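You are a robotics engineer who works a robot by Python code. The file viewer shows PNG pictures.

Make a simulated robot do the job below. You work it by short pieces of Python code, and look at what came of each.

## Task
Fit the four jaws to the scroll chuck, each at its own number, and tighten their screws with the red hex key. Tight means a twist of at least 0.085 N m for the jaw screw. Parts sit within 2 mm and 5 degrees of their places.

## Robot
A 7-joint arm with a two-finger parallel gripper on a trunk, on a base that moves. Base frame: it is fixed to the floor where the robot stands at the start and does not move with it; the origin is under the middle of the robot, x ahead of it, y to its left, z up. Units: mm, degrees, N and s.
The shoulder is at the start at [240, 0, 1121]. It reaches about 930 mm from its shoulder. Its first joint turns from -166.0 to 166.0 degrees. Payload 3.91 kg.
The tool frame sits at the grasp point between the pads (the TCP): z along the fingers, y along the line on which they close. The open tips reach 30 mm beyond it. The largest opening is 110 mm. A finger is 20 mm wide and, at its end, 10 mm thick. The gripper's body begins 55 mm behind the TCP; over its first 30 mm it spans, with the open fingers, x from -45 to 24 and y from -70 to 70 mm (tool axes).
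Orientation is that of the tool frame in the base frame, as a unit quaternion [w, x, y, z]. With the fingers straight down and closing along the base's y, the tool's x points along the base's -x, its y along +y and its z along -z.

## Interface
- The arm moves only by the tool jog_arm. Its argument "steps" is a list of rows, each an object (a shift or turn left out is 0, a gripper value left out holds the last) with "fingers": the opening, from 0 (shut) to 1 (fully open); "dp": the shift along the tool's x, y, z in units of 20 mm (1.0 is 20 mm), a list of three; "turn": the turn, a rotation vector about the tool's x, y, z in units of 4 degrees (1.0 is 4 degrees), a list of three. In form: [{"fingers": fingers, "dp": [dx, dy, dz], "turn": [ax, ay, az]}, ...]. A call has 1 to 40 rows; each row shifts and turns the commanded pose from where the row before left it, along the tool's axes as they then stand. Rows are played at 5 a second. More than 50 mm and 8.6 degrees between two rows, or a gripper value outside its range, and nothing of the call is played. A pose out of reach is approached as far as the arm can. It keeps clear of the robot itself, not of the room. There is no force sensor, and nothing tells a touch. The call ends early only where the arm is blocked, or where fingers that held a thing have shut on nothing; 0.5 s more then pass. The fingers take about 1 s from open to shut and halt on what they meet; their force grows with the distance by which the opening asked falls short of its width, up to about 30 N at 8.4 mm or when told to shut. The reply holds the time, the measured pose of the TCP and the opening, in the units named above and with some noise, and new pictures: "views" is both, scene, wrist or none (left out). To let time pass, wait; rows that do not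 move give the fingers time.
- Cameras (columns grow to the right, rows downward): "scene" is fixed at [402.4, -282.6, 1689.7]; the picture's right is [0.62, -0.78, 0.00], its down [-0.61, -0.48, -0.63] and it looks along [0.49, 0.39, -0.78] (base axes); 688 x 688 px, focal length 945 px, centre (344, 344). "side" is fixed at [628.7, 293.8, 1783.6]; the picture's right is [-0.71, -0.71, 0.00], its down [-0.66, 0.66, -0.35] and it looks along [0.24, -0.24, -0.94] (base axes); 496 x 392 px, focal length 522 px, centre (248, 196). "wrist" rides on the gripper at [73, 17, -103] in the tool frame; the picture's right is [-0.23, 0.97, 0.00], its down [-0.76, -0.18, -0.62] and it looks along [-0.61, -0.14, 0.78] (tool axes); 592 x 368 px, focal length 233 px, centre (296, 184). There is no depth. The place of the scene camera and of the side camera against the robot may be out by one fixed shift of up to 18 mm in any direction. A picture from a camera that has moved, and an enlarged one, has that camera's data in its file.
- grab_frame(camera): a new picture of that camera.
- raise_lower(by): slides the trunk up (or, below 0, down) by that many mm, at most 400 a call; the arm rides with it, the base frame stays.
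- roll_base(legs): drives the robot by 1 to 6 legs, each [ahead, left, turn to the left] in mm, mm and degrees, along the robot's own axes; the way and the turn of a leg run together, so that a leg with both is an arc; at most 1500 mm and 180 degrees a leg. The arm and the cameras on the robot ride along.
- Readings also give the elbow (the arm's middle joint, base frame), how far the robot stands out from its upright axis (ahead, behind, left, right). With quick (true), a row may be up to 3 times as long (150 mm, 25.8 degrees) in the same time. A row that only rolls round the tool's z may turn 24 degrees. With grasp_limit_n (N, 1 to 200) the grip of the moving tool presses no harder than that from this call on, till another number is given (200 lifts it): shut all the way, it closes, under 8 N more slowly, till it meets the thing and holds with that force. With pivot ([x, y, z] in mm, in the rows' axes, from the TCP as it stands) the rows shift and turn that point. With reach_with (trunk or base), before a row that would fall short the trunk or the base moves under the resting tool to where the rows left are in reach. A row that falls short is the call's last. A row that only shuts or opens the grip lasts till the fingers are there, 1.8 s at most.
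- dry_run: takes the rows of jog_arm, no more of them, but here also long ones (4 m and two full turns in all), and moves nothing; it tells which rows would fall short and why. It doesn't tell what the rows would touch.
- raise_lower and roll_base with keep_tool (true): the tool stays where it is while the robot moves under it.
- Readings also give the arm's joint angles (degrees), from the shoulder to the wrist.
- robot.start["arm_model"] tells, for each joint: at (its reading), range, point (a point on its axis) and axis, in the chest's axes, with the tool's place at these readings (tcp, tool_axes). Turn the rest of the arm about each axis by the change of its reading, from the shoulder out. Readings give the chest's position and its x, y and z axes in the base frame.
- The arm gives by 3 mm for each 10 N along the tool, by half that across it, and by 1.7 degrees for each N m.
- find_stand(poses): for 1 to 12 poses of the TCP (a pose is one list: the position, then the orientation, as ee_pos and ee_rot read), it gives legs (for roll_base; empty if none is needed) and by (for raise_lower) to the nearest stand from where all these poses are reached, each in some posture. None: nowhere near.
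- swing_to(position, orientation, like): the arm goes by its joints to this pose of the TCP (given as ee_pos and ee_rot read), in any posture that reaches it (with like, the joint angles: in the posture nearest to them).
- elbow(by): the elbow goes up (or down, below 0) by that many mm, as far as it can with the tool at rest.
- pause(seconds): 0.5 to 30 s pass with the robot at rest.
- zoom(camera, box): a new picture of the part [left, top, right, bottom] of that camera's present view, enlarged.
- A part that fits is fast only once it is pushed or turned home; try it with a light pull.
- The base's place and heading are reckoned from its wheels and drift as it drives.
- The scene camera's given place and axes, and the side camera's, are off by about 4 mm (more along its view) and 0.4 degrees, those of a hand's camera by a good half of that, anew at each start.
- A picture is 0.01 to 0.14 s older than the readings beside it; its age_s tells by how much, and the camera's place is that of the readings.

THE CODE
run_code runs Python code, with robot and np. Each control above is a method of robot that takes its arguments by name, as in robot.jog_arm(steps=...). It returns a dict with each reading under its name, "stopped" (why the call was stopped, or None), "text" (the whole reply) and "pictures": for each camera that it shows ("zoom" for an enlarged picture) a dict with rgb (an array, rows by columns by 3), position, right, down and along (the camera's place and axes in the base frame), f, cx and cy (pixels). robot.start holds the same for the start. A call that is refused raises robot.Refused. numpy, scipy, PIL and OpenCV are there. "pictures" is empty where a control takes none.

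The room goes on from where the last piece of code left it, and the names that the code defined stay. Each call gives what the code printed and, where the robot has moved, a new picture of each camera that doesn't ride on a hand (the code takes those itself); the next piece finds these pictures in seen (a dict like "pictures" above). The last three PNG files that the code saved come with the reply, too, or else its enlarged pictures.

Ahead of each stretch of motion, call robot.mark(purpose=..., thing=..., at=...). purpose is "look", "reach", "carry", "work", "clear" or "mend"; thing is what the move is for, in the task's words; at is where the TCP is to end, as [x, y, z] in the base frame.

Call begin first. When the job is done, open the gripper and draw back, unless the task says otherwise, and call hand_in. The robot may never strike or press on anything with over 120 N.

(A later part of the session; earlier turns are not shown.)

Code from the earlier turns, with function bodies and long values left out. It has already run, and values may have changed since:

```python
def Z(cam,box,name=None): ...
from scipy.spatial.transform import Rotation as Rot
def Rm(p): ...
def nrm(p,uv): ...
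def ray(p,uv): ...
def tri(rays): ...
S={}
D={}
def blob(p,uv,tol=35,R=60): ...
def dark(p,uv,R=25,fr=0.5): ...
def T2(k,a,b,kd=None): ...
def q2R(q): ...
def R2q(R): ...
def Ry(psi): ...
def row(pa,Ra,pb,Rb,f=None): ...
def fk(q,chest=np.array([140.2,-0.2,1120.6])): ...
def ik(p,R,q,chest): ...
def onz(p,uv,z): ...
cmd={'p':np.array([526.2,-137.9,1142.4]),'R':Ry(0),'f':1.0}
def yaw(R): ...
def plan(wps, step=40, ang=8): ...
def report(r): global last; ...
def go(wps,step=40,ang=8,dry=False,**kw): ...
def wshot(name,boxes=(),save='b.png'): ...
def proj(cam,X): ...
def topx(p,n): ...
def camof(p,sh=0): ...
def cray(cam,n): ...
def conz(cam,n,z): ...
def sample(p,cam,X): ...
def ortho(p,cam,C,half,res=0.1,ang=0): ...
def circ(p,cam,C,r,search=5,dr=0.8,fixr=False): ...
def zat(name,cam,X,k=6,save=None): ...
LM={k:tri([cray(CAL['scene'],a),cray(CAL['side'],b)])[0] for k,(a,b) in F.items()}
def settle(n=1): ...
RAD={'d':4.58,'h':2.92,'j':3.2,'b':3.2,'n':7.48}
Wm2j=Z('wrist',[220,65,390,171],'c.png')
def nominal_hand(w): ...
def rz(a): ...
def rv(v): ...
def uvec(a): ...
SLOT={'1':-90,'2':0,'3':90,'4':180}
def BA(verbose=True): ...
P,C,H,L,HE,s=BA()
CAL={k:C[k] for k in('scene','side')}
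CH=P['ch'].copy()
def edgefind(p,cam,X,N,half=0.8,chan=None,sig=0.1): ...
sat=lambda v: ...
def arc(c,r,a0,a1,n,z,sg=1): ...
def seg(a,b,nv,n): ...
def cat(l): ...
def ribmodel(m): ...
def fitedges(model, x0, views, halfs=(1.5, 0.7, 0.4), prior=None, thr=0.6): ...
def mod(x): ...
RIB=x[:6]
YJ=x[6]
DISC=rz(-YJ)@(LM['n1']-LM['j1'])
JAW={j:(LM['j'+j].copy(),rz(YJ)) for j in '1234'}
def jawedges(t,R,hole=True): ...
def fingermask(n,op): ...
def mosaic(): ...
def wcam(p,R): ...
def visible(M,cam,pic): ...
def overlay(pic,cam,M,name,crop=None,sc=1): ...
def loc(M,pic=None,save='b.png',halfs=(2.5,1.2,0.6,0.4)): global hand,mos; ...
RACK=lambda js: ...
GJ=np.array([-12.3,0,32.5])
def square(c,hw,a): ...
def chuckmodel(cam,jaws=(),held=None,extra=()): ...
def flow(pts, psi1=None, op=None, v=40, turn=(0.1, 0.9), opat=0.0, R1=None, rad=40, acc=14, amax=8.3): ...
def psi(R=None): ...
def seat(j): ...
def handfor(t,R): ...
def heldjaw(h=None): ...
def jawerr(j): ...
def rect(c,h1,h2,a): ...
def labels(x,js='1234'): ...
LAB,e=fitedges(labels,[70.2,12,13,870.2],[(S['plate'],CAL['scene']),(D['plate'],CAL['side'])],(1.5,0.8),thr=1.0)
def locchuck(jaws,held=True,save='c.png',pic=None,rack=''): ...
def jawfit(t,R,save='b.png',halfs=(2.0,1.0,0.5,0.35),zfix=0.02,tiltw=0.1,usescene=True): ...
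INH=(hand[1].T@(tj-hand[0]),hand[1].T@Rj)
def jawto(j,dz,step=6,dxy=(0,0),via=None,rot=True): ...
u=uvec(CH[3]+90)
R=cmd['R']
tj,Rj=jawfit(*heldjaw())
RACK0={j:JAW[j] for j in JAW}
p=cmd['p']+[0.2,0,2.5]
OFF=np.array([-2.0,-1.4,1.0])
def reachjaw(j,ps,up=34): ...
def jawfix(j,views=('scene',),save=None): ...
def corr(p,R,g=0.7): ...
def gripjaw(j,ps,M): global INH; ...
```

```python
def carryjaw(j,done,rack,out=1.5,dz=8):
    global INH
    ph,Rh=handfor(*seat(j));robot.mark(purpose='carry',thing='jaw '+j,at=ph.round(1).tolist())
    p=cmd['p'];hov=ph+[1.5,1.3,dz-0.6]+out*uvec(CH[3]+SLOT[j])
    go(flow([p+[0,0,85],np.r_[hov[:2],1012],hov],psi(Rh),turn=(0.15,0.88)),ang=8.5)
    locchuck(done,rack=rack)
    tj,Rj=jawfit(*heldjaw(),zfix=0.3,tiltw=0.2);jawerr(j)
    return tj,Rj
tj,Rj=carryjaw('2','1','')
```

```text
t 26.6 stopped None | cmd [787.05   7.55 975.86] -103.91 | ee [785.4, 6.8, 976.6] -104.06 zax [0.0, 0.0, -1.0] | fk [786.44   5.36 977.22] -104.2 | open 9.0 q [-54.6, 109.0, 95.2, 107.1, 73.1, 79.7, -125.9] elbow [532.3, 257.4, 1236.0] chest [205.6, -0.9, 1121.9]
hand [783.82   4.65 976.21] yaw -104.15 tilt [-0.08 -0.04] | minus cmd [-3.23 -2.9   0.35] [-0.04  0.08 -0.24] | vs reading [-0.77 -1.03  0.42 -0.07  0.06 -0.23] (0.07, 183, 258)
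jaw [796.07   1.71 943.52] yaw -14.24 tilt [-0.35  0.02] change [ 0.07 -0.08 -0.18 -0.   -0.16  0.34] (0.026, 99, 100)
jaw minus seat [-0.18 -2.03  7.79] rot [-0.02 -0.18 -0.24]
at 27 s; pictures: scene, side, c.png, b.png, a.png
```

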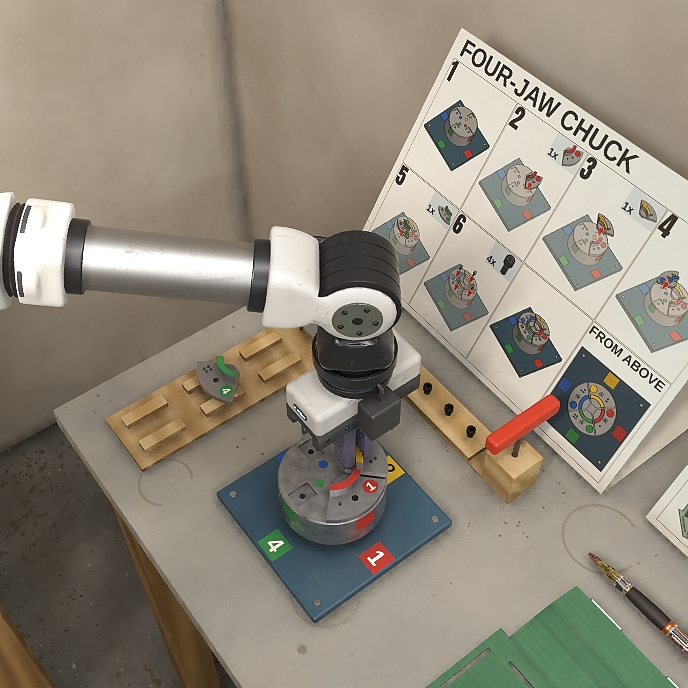

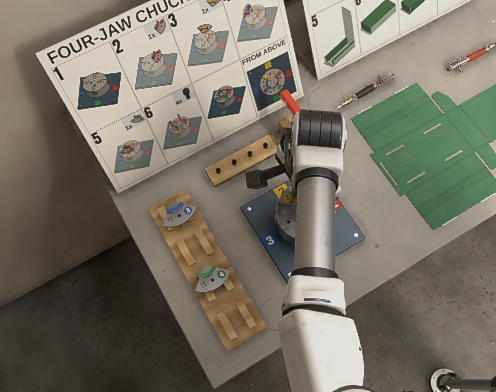

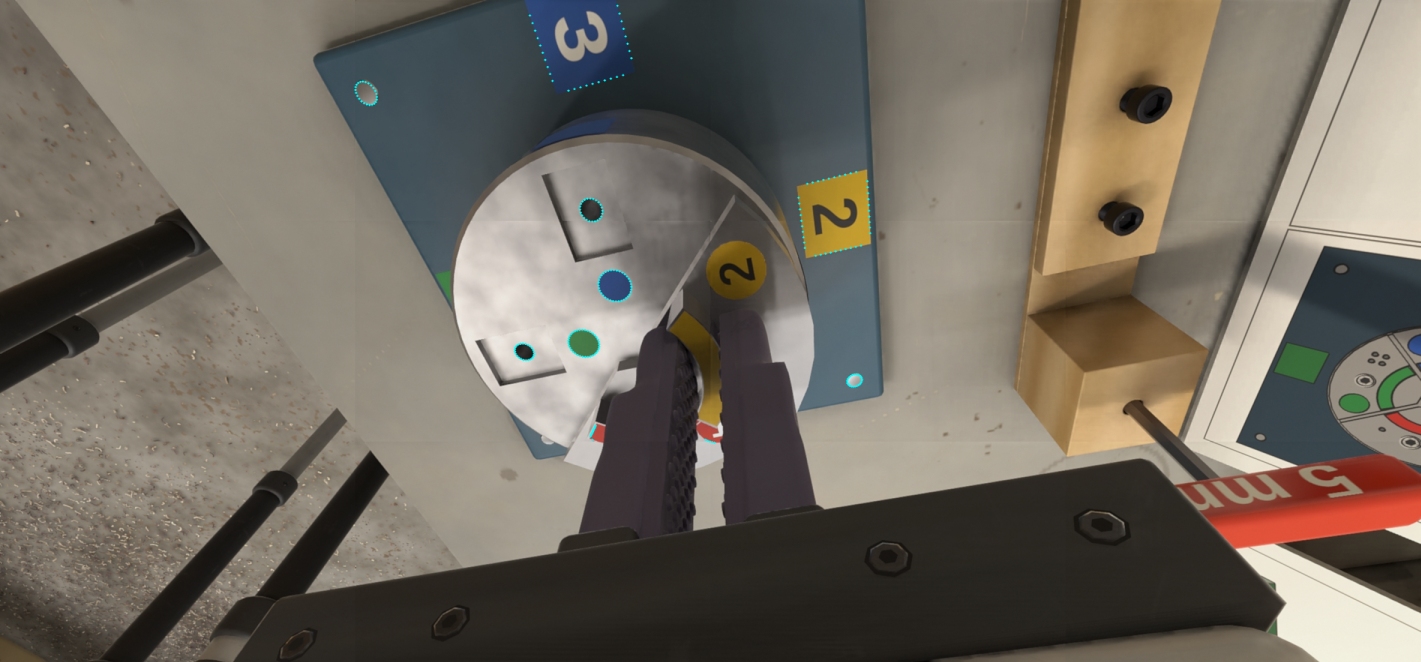

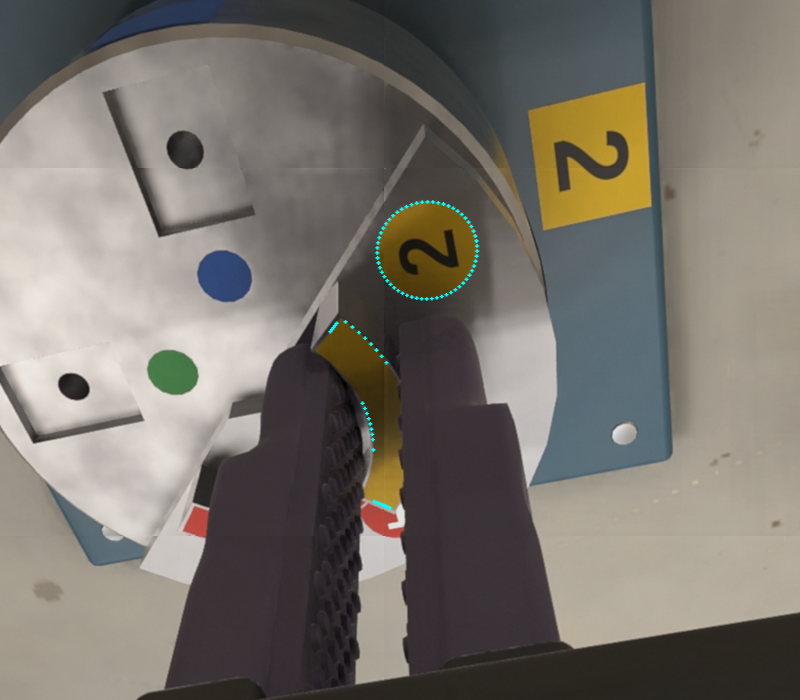

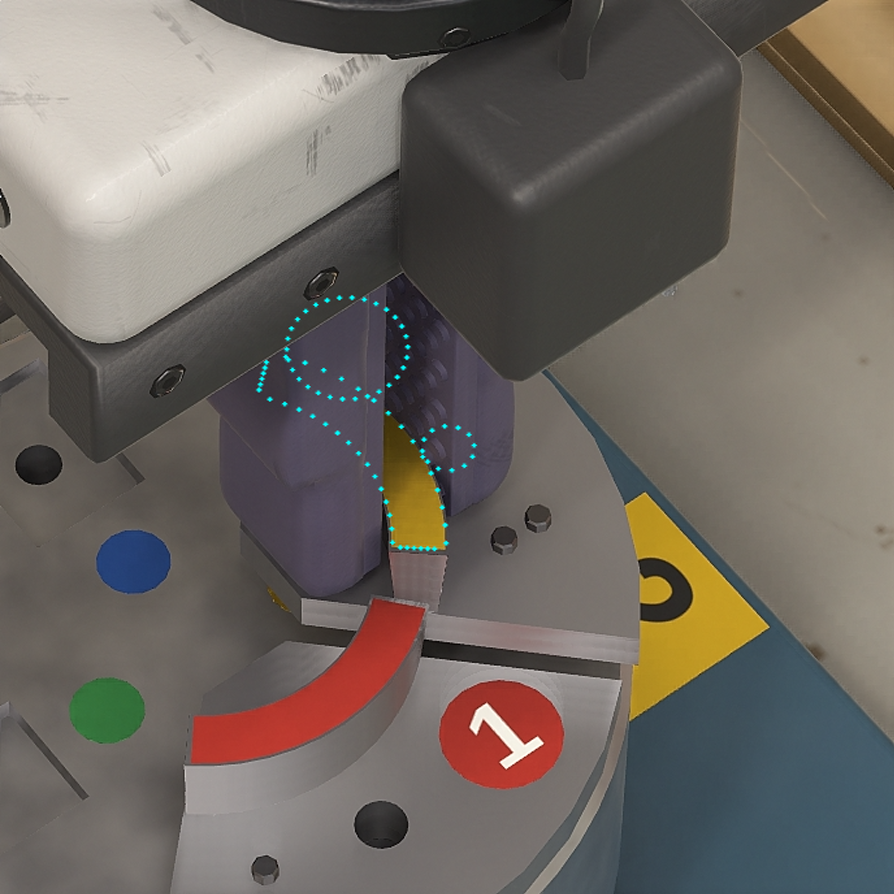

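```python
MOS={'c2':(mos,hand)}
for k in ['dotB','dotG','h4','b41','b34','b12']:
    p=zat('scene',CAL['scene'],LM[k]);c,rr,qq=circ(p,CAL['scene'],LM[k],RAD[k[0]],2);print('scene',k,c-LM[k],round(rr,2),round(qq,2))
cam=wcam(*hand)
for k in ['dotB','dotG','h4','h3','b34','b12']:
    c,rr,qq=circ(mos,cam,LM[k],RAD[k[0]],2);print('wrist',k,c-LM[k],round(rr,2),round(qq,2))
for j in '23':
    X,N,c=labels(LAB,j)[0];n,g=edgefind(mos,cam,X,N,0.8,sat);d=np.array([(conz(cam,a,x[2])-x)@nn for a,x,nn in zip(n,X,N)]);d[g<0.6]=np.nan;print(j,np.nanmedian(d.reshape(4,-1),1))
for nm,P_ in (('scene',S),('side',D)):
  for j in '1234':
    X,N,c=labels(LAB,j)[0];n,g=edgefind(P_['plate'],CAL[nm],X,N,0.8,sat);d=np.array([(conz(CAL[nm],a,x[2])-x)@nn for a,x,nn in zip(n,X,N)]);d[g<0.6]=np.nan;print(nm,j,np.nanmedian(d.reshape(4,-1),1))
overlay(mos,cam,[],'a.png',[1650,50,2368,950])
```

```text
scene dotB [-0.01 -0.01  0.  ] 4.58 1.0
scene dotG [0.   0.01 0.  ] 4.59 1.0
scene h4 [ 0.01 -0.    0.  ] 2.95 1.0
scene b41 [0.18 0.05 0.  ] 3.27 0.68
scene b34 [0.01 0.01 0.  ] 3.18 0.68
scene b12 [-0.  0.  0.] 3.16 0.79
wrist dotB [-0.03  0.03  0.  ] 4.53 1.0
wrist dotG [-0.04  0.01  0.  ] 4.53 1.0
wrist h4 [-0.07 -0.01  0.  ] 2.83 1.0
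wrist h3 [-0.01  0.02  0.  ] 2.89 1.0
wrist b34 [0.12 0.06 0.  ] 3.19 0.75
wrist b12 [ 0.04 -0.02  0.  ] 3.23 1.0
2 [ 0.03 -0.    0.06  0.05]
code34:9: RuntimeWarning: All-NaN slice encountered
  X,N,c=labels(LAB,j)[0];n,g=edgefind(mos,cam,X,N,0.8,sat);d=np.array([(conz(cam,a,x[2])-x)@nn for a,x,nn in zip(n,X,N)]);d[g<0.6]=np.nan;print(j,np.nanmedian(d.reshape(4,-1),1))
3 [  nan  0.09  0.   -0.03]
scene 1 [-0.09 -0.12 -0.01  0.02]
code34:12: RuntimeWarning: All-NaN slice encountered
  X,N,c=labels(LAB,j)[0];n,g=edgefind(P_['plate'],CAL[nm],X,N,0.8,sat);d=np.array([(conz(CAL[nm],a,x[2])-x)@nn for a,x,nn in zip(n,X,N)]);d[g<0.6]=np.nan;print(nm,j,np.nanmedian(d.reshape(4,-1),1))
scene 2 [-0.01 -0.05   nan -0.03]
scene 3 [ 0.15 -0.03   nan   nan]
scene 4 [-0.04  0.04 -0.01  0.05]
side 1 [ 0.   -0.1    nan -0.03]
side 2 [0.1  0.06  nan 0.08]
side 3 [-0.03  0.05  0.09 -0.04]
side 4 [ 0.04  0.09 -0.08 -0.05]
at 27 s; pictures: a.png
```

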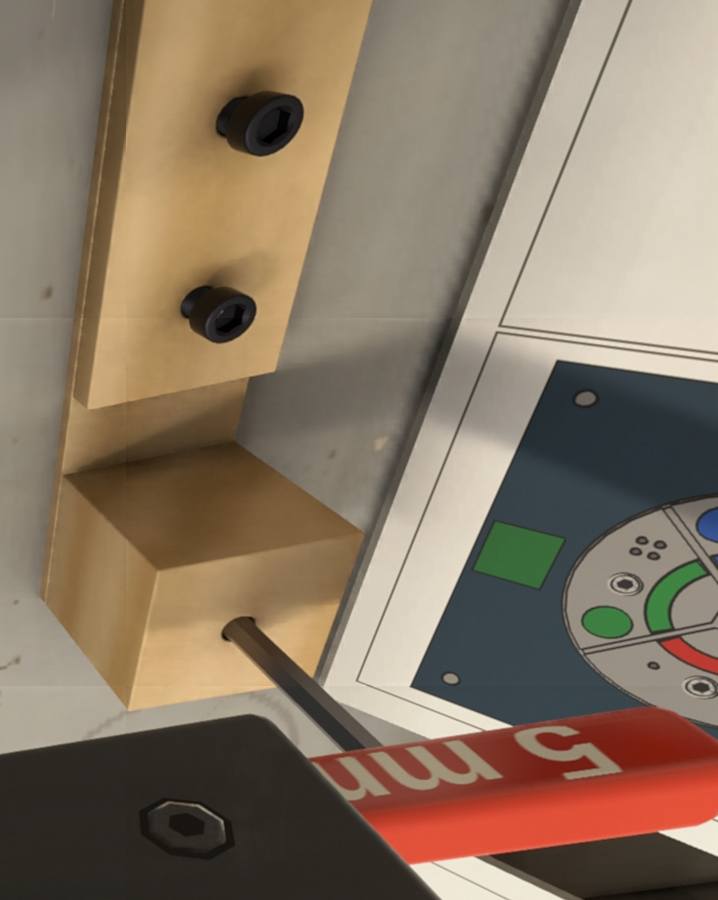

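```python
INH=(hand[1].T@(tj-hand[0]),hand[1].T@Rj)
def jawto(j,dz,step=6,dxy=(0,0),via=None,rot=True,g=0.7):
    ts,Rs=seat(j)
    if not rot:Rs=heldjaw()[1]
    pc,Rc=corr(*handfor(ts+[dxy[0],dxy[1],dz],Rs),g=g)
    go(([(pc+[0,0,via-dz],Rc,None,step)] if via is not None else [])+[(pc,Rc,None,step)])
jawto('2',3.0)
locchuck('1',save=None);jawerr('2')
overlay(mos,wcam(*hand),[],'a.png',[700,150,1600,900])
```

```text
t 27.2 stopped None | cmd [787.26   9.03 971.32] -103.98 | ee [787.4, 7.6, 972.9] -104.13 zax [0.0016, 0.0012, -1.0] | fk [786.96   6.46 973.16] -104.14 | open 9.0 q [-54.6, 108.7, 95.6, 107.1, 73.5, 79.4, -125.9] elbow [531.3, 257.4, 1234.4] chest [205.6, -0.9, 1121.9]
hand [784.33   4.99 972.18] yaw -104.18 tilt [-0.05 -0.07] | minus cmd [-2.94 -4.04  0.86] [-0.08 -0.19 -0.2 ] | vs reading [-1.3  -1.07 -0.17  0.01  0.12 -0.14] (0.068, 191, 257)
jaw minus seat [ 0.41 -1.79  3.59] rot [-0.04 -0.38  0.07]
at 27 s; pictures: scene, side, a.png
```

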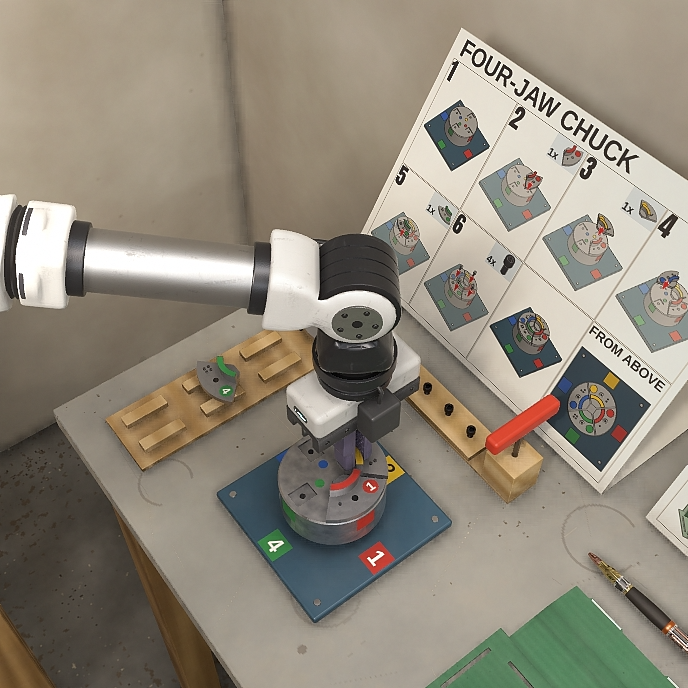

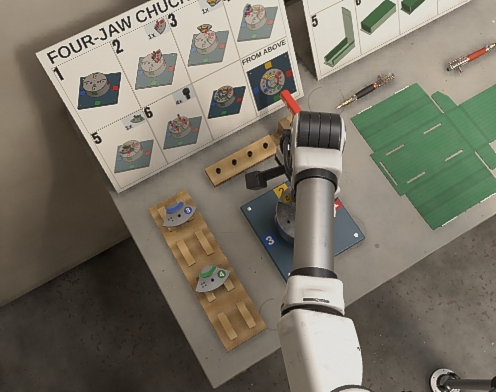

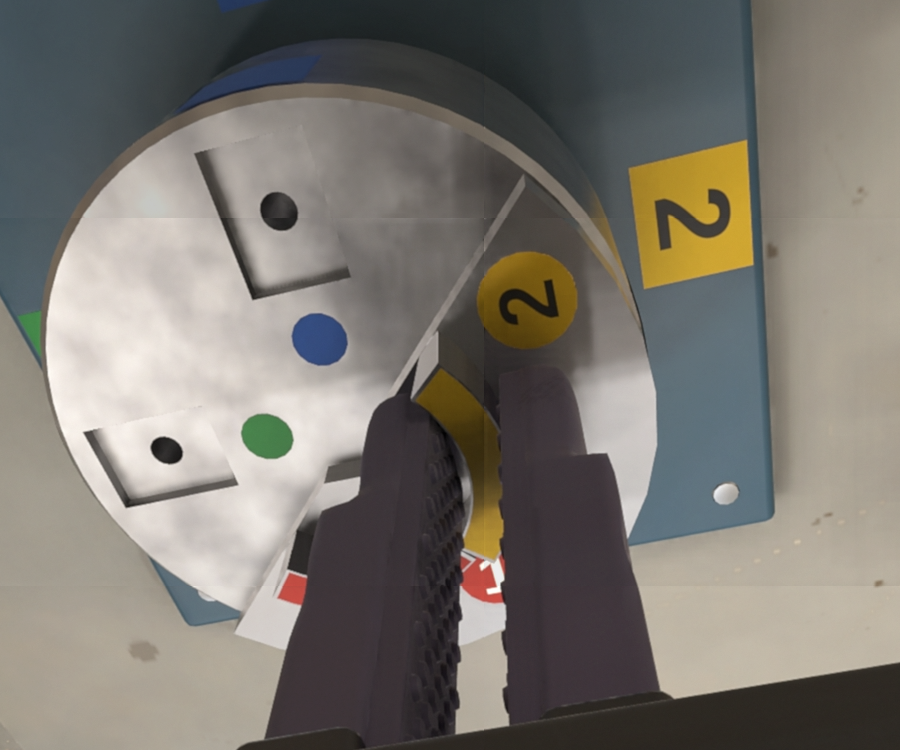

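```python
jawto('2',2.9,rot=False,g=0.95)
locchuck('1',save=None);jawerr('2')
overlay(mos,wcam(*hand),[],'a.png',[700,150,1600,900],0.5)
```

```text
t 27.9 stopped None | cmd [786.87  10.73 970.63] -103.98 | ee [785.6, 9.2, 972.4] -104.06 zax [0.0, 0.0, -1.0] | fk [786.51   8.82 973.47] -104.14 | open 9.0 q [-54.9, 108.8, 95.6, 107.2, 73.5, 79.4, -125.7] elbow [529.8, 262.7, 1235.1] chest [205.6, -0.9, 1121.9]
hand [783.99   6.96 972.2 ] yaw -104.15 tilt [-0.09 -0.02] | minus cmd [-2.88 -3.77  1.57] [-0.03 -0.15 -0.17] | vs reading [-1.15 -1.17  0.46 -0.04  0.15 -0.14] (0.071, 182, 250)
jaw minus seat [0.05 0.21 3.6 ] rot [ 0.01 -0.33  0.1 ]
at 28 s; pictures: scene, side, a.png
```

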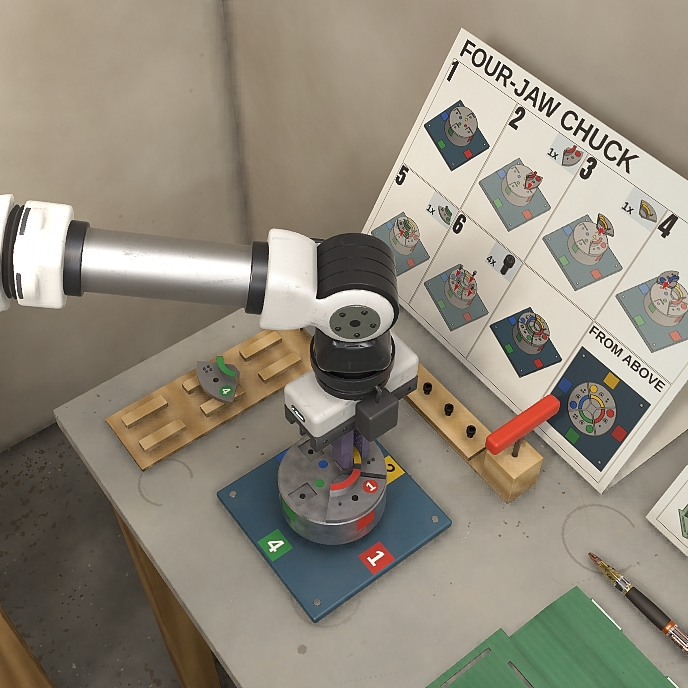

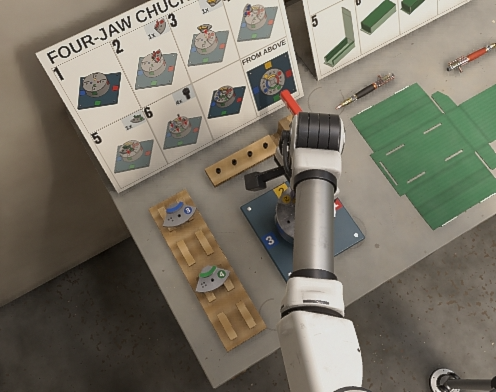

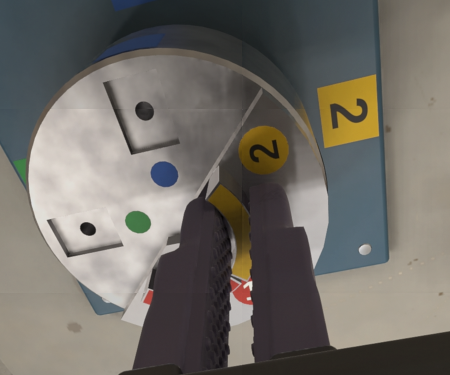

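```python
jawto('2',-1.0,2.5,rot=False,g=0.5)
locchuck('1',save=None);jawerr('2')
tj,Rj=jawfit(*heldjaw(),zfix=0.3,tiltw=0.2);print(tj-seat('2')[0])
```

```text
t 28.5 stopped None | cmd [786.84  10.62 966.04] -103.98 | ee [786.2, 10.0, 968.6] -104.22 zax [-0.0004, -0.0028, -1.0] | fk [786.34   9.6  968.1 ] -104.17 | open 9.0 q [-54.8, 108.4, 96.0, 107.1, 73.8, 79.1, -125.6] elbow [532.1, 260.6, 1231.6] chest [204.8, -0.3, 1120.9]
hand [784.44   6.98 968.45] yaw -104.18 tilt [-0.12 -0.19] | minus cmd [-2.4  -3.64  2.42] [-0.2  -0.12 -0.2 ] | vs reading [-0.81 -0.82 -0.39 -0.    0.08 -0.08] (0.066, 187, 254)
jaw minus seat [ 0.49  0.13 -0.15] rot [-0.17 -0.3   0.07]
jaw [796.6    3.92 935.75] yaw -14.22 tilt [-0.01  0.25] change [-0.06 -0.03 -0.01 -0.08  0.29  0.04] (0.026, 106, 108)
[ 0.43  0.1  -0.16]
at 29 s; pictures: scene, side, b.png, a.png
```

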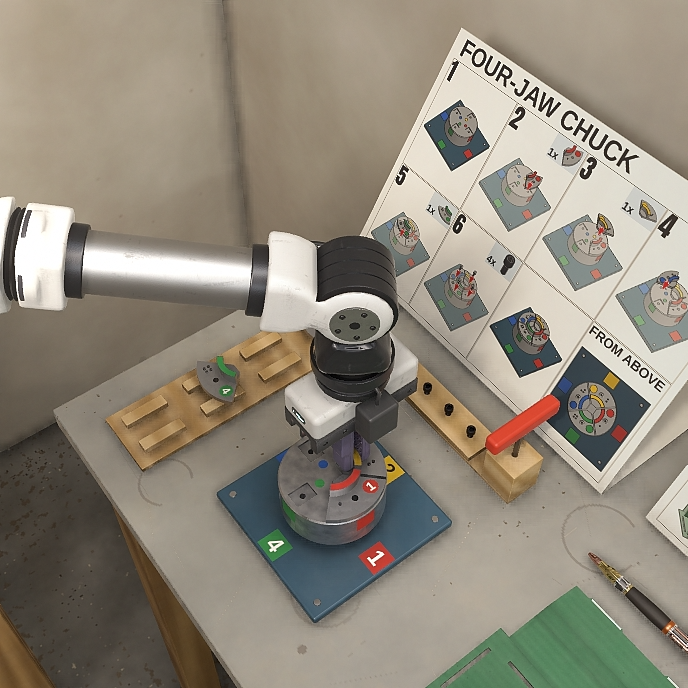

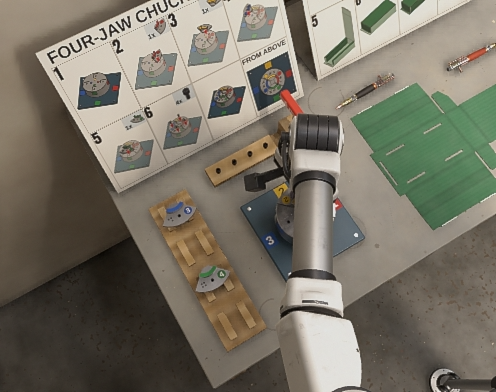

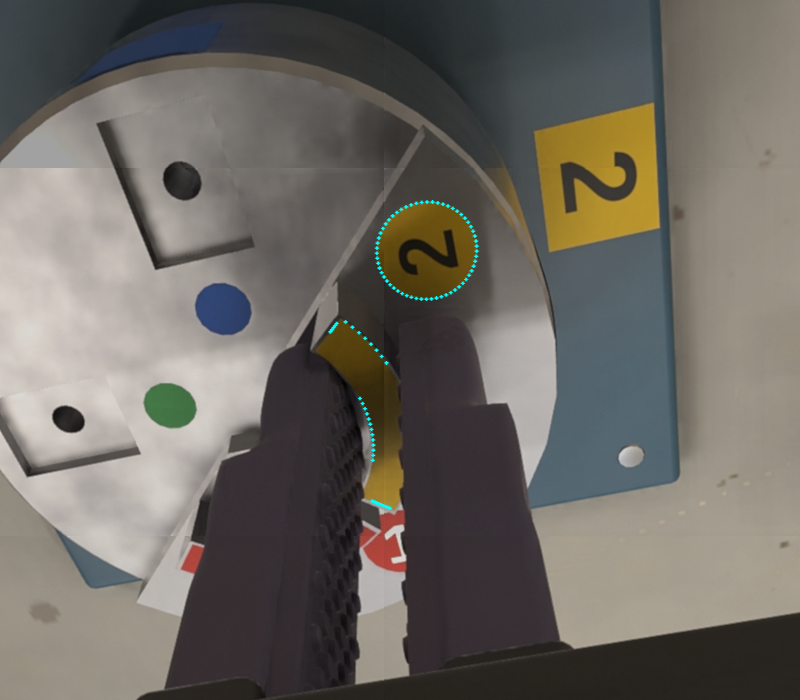

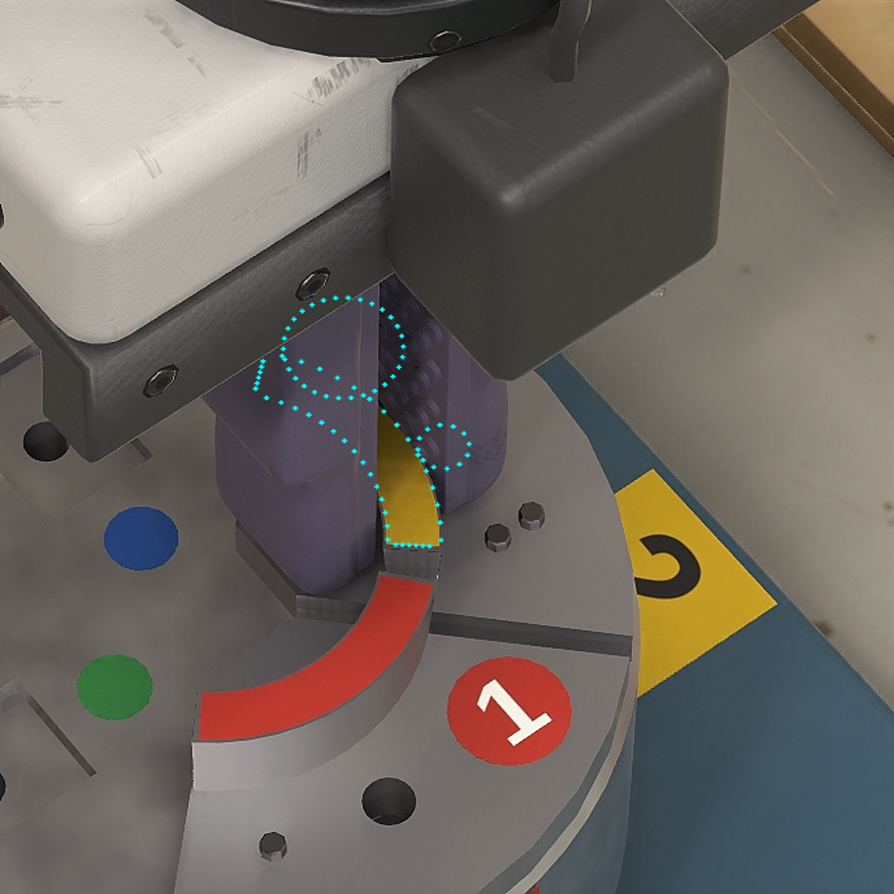

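```python
def release(j,dxy=(0,0),dz=0.5):
    JAW[j]=(np.r_[tj[:2],CH[2]+6],rz(np.degrees(np.arctan2(Rj[1,0],Rj[0,0]))))
    robot.mark(purpose='clear',thing='jaw '+j,at=(cmd['p']+[0,0,30]).round(1).tolist())
    p=cmd['p']+[dxy[0],dxy[1],dz];go([(p,cmd['R'],None),(p,cmd['R'],24)])
release('2',(-0.6,-0.2))
OFF=np.array([-3.0,-2.5,1.0])
reachjaw('3',YJ+90)
loc(RACK('34')+[(*arc(LM['b23'],3.2,0,345,24,LM['b23'][2]),None)]);print('tcp in jaw frame',JAW['3'][1].T@(hand[0]-JAW['3'][0]))
MOS['j3']=(mos,hand)
JAW['2']=jawfix('2',('scene','side'),'a.png');JAW['1']=jawfix('1',('scene','side'))
```

```text
t 29.4 stopped None | cmd [786.24  10.42 966.54] -103.98 | ee [786.3, 10.5, 967.2] -103.81 zax [-0.0016, -0.0012, -1.0] | fk [785.75  10.57 967.18] -103.83 | open 24.0 q [-54.9, 108.4, 96.1, 107.2, 73.8, 79.1, -125.9] elbow [532.2, 261.6, 1231.7] chest [205.0, -0.2, 1120.8]
t 32.0 stopped None | cmd [944.26 167.21 916.35] -104.28 | ee [945.5, 168.6, 918.2] -104.54 zax [-0.0028, 0.0004, -1.0] | fk [944.89 169.41 917.4 ] -104.47 | open 24.0 q [-43.3, 97.3, 102.9, 58.6, 77.0, 83.1, -89.2] elbow [590.4, 219.7, 1158.5] chest [205.0, -0.2, 1120.8]
hand [943.24 167.73 917.64] yaw -104.38 tilt [-0.18 -0.25] | minus cmd [-1.03  0.52  1.29] [-0.25  0.18 -0.1 ] | vs reading [-1.29 -0.71 -0.56 -0.21  0.07 -0.01] (0.057, 164, 237)
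tcp in jaw frame [-13.47  -3.41  37.79]
jaw 2 minus seat [0.17 0.25 0.02] [0.   0.   0.16] (0.043, 288, 320)
jaw 1 minus seat [-0.31 -0.11  0.05] [ 0.01 -0.02  0.17] (0.027, 295, 329)
at 32 s; pictures: scene, side, b.png, a.png
```

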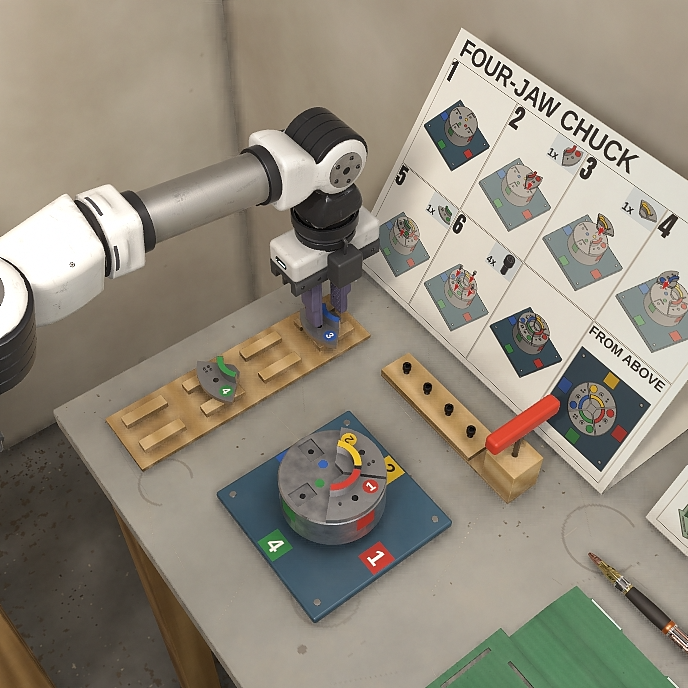

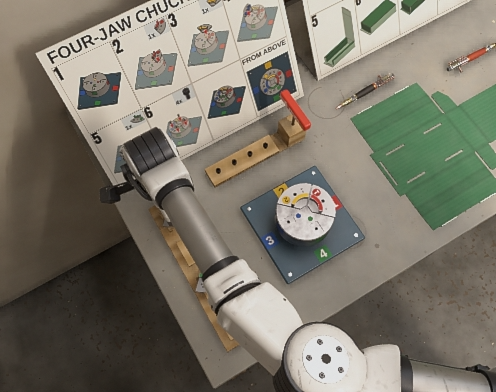

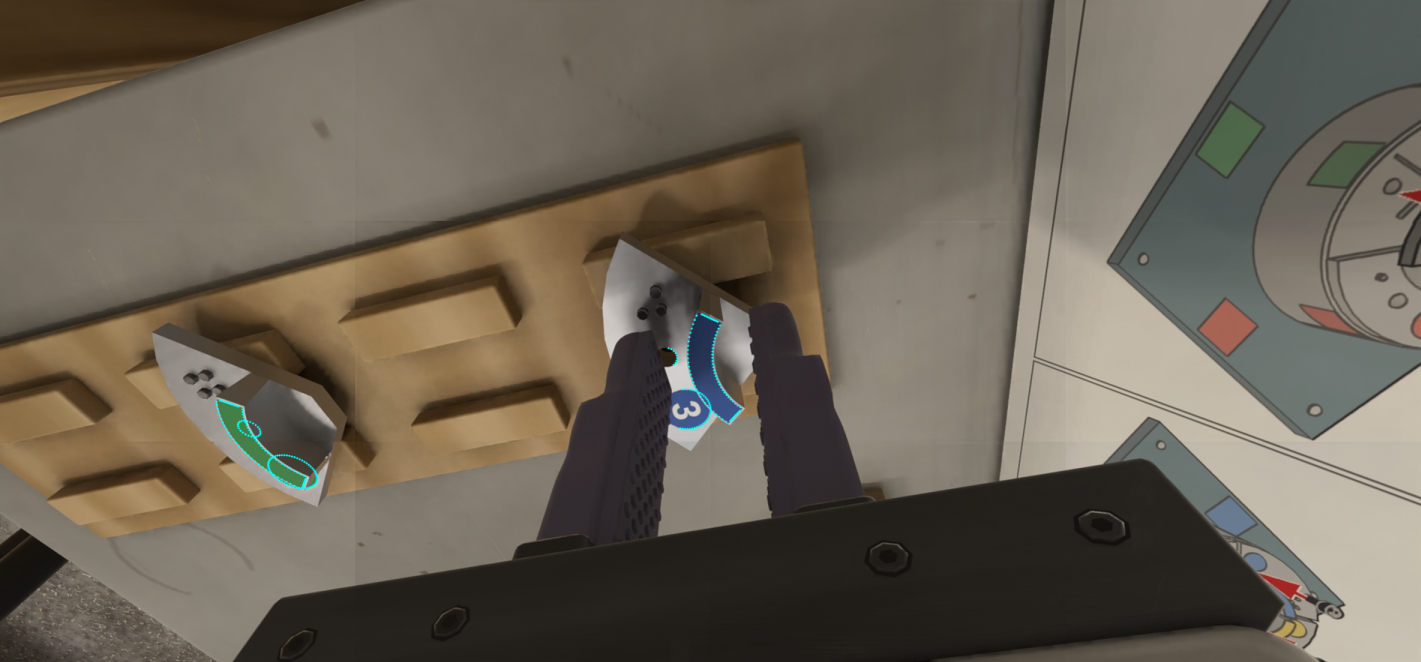

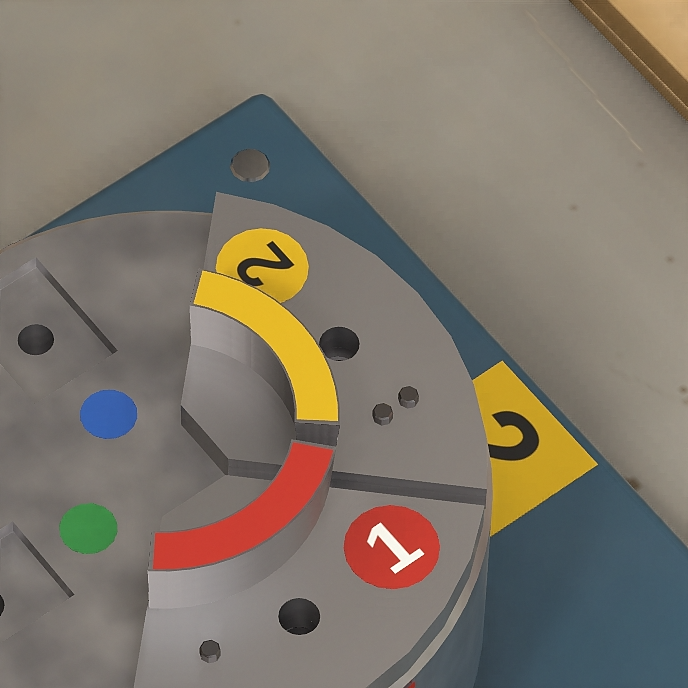

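```python
def platemodel(x):
    g,ro=x;l=[];c=np.array([-35.1,0,0]);a=45-np.degrees(np.arcsin(g/ro))
    for s in(1,-1):
        n=uvec(s*135);l.append(seg(c+27*uvec(s*45)-g*n,c+53*uvec(s*45)-g*n,n,16))
    A=np.linspace(-a,a,9)
    for i in range(8):l.append(seg(c+ro*uvec(A[i]),c+ro*uvec(A[i+1]),uvec((A[i]+A[i+1])/2),5))
    return cat(l)
def mod(x):
    X,N=platemodel(x);return [(X@RACK0[j][1].T+RACK0[j][0],N@RACK0[j][1].T,None) for j in '13']
PL,e=fitedges(mod,[1.3,51.2],[(S['j13'],CAL['scene']),(D['j13'],CAL['side']),(Wm2j,C['m2'])],(0.8,0.5,0.3));print(PL,e)
overlay(Wm2j,C['m2'],mod(PL),'c.png',sc=2)
def jawedges(t,R,hole=True,plate=False):
    l=[(*ribmodel(RIB),sat),(*arc(DISC,7.48,0,354,60,DISC[2]),sat)]
    if hole:l.append((*arc([0,0],3.2,0,345,24,0),None))
    if not hole or plate:l.append((*platemodel(PL),None))
    return [(X@R.T+t,N@R.T,c) for X,N,c in l]
def gripjaw(j,ps,M,g=0.85):
    global INH
    pc,Rc=corr(JAW[j][0]+JAW[j][1]@GJ,ps,g)
    go([(pc,Rc,None),(pc,Rc,0)])
    loc(M,save=None)
    tj,Rj=jawfit(*JAW[j],zfix=1.0,tiltw=0.3)
    INH=(hand[1].T@(tj-hand[0]),hand[1].T@Rj);print('tcp in jaw frame',Rj.T@(hand[0]-tj))
gripjaw('3',YJ+90,[m for i,m in enumerate(jawedges(*JAW['4'],False)) if i!=1])
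```

```text
[ 1.25 51.2 ] (0.03, 361, 374)
t 32.9 stopped None | cmd [942.59 164.64 911.06] -104.19 | ee [942.9, 166.0, 911.6] -103.97 zax [0.0032, 0.0025, -1.0] | fk [942.91 165.2  911.78] -104.04 | open 9.2 q [-43.8, 97.1, 103.1, 60.3, 77.4, 82.1, -90.8] elbow [587.4, 222.8, 1159.6] chest [205.1, -0.1, 1120.8]
hand [940.71 163.74 910.73] yaw -103.97 tilt [-0.09  0.28] | minus cmd [-1.88 -0.9  -0.34] [0.07 0.24 0.22] | vs reading [-1.14 -0.63 -1.02  0.14  0.24 -0.08] (0.042, 131, 162)
jaw [929.03 167.63 879.82] yaw 165.88 tilt [ 0.05 -0.52] change [-0.32 -0.11 -0.03  0.52  0.05  0.16] (0.038, 91, 118)
tcp in jaw frame [-12.19   0.66  30.95]
at 33 s; pictures: scene, side, c.png, b.png, a.png
```

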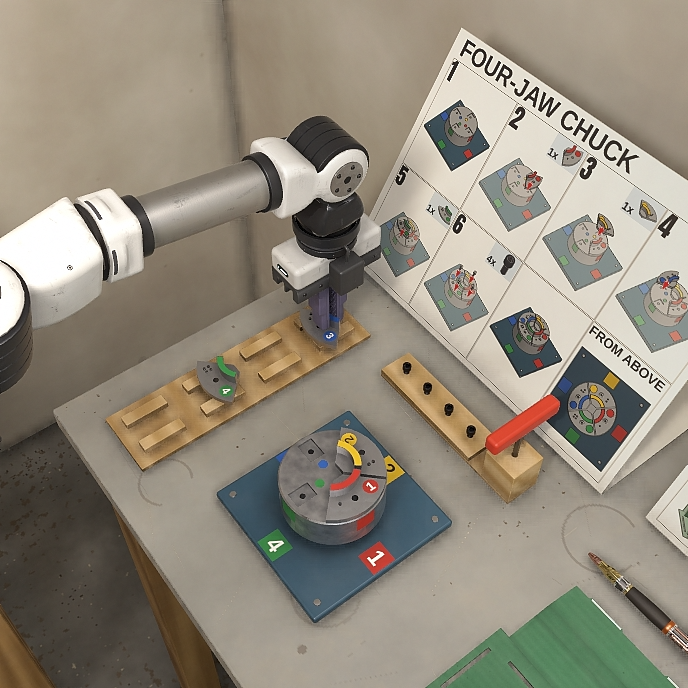

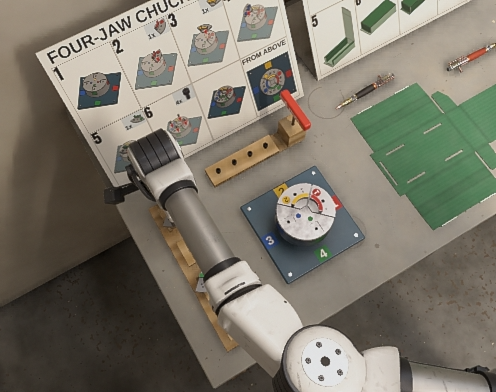

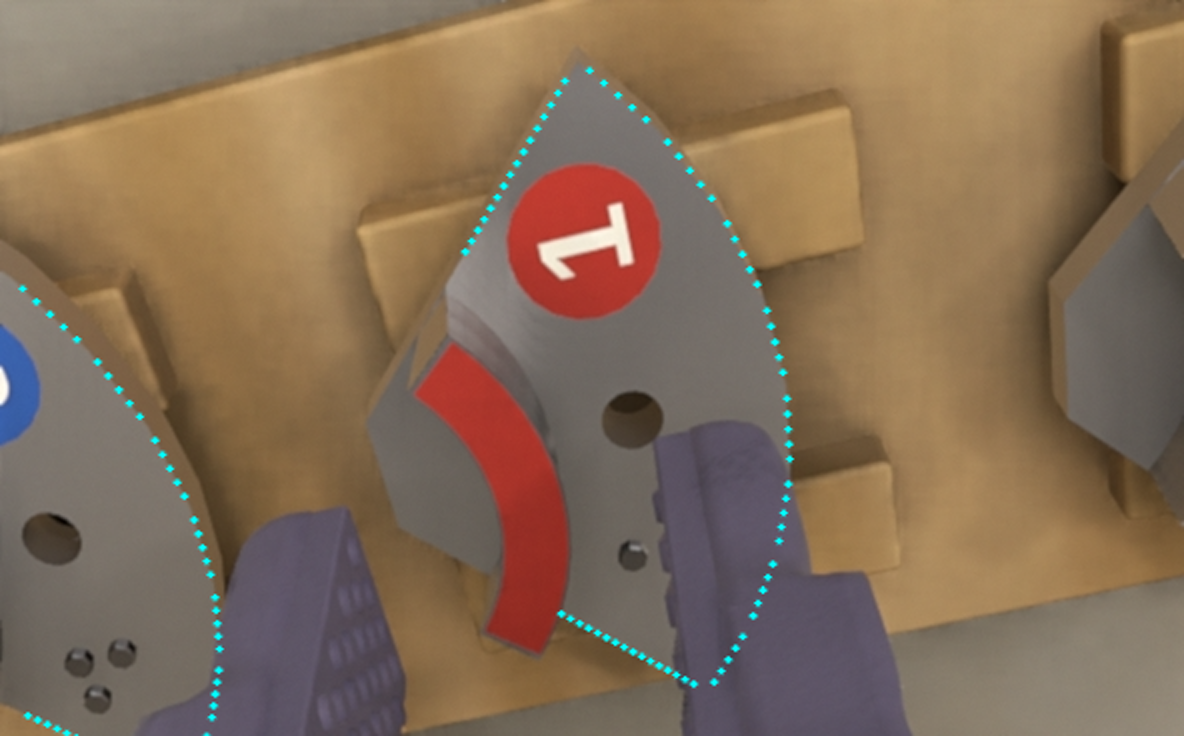

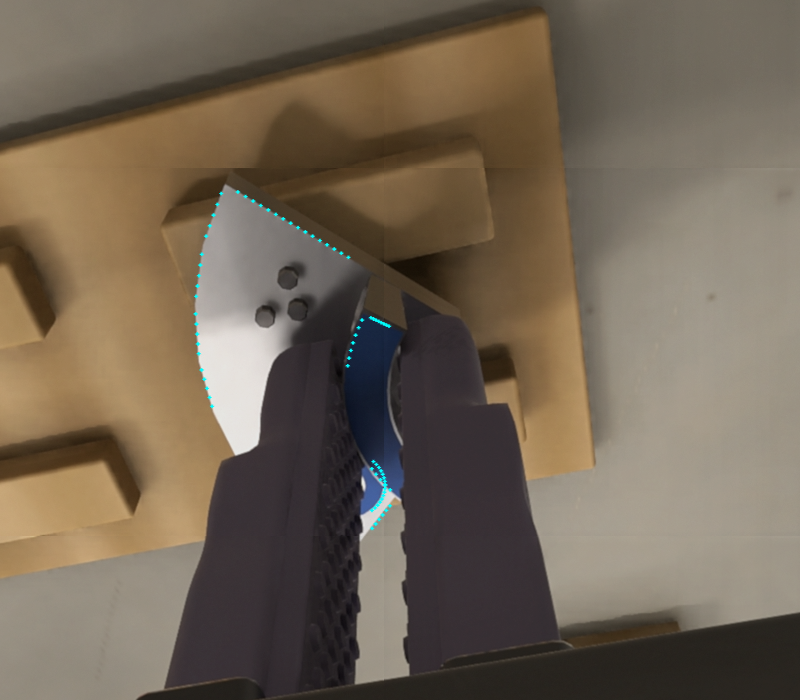

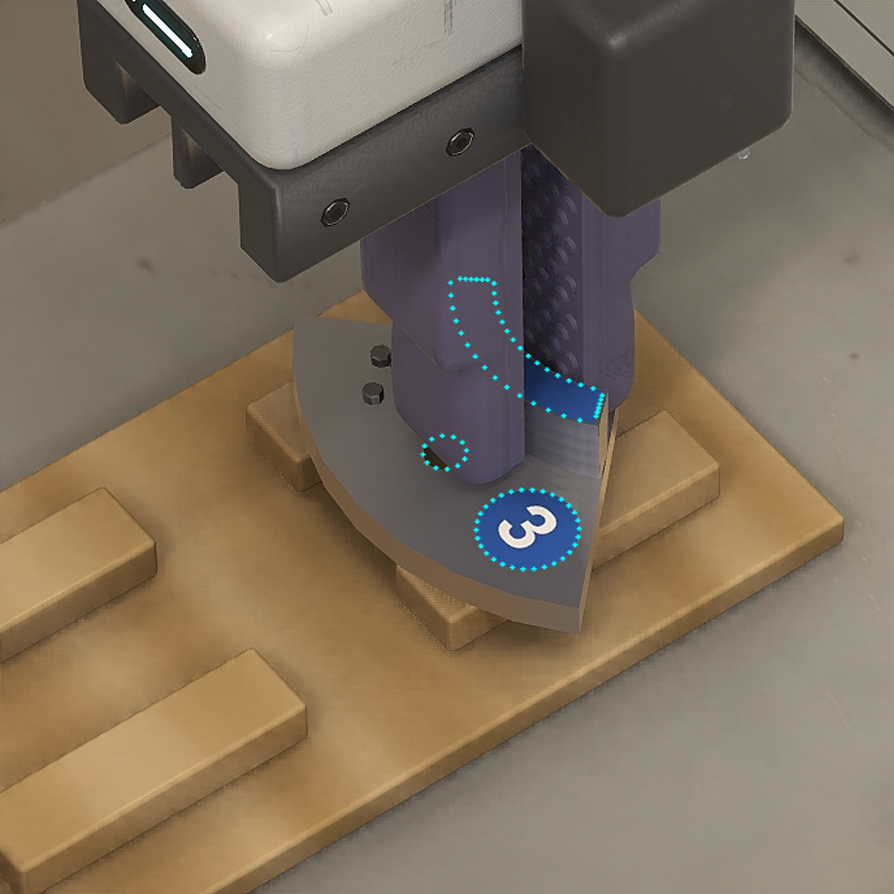

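```python
tj,Rj=carryjaw('3','12','4',out=3.0,dz=9)
MOS['c3']=(mos,hand)
```

```text
t 36.3 stopped None | cmd [769.46  39.05 975.26] 165.81 | ee [770.4, 39.5, 976.4] 166.33 zax [-0.0025, -0.0037, -1.0] | fk [770.03  38.51 975.36] 166.14 | open 9.1 q [-60.5, 102.6, 89.9, 110.0, 77.9, 85.7, -35.2] elbow [508.8, 287.3, 1197.6] chest [205.0, -0.1, 1120.8]
hand [767.19  37.14 975.15] yaw 166.19 tilt [-0.22 -0.2 ] | minus cmd [-2.27 -1.91 -0.11] [-0.2   0.22  0.38] | vs reading [-2.34 -0.84 -0.75 -0.07 -0.02 -0.02] (0.053, 563, 653)
jaw [770.56  49.03 943.22] yaw 75.91 tilt [0.37 0.24] change [-0.22  0.36 -0.92  0.01  0.4  -0.13] (0.023, 84, 88)
jaw minus seat [-0.09  2.18  8.24] rot [-0.25 -0.03  0.38]
at 36 s; pictures: scene, side, c.png, b.png, a.png
```

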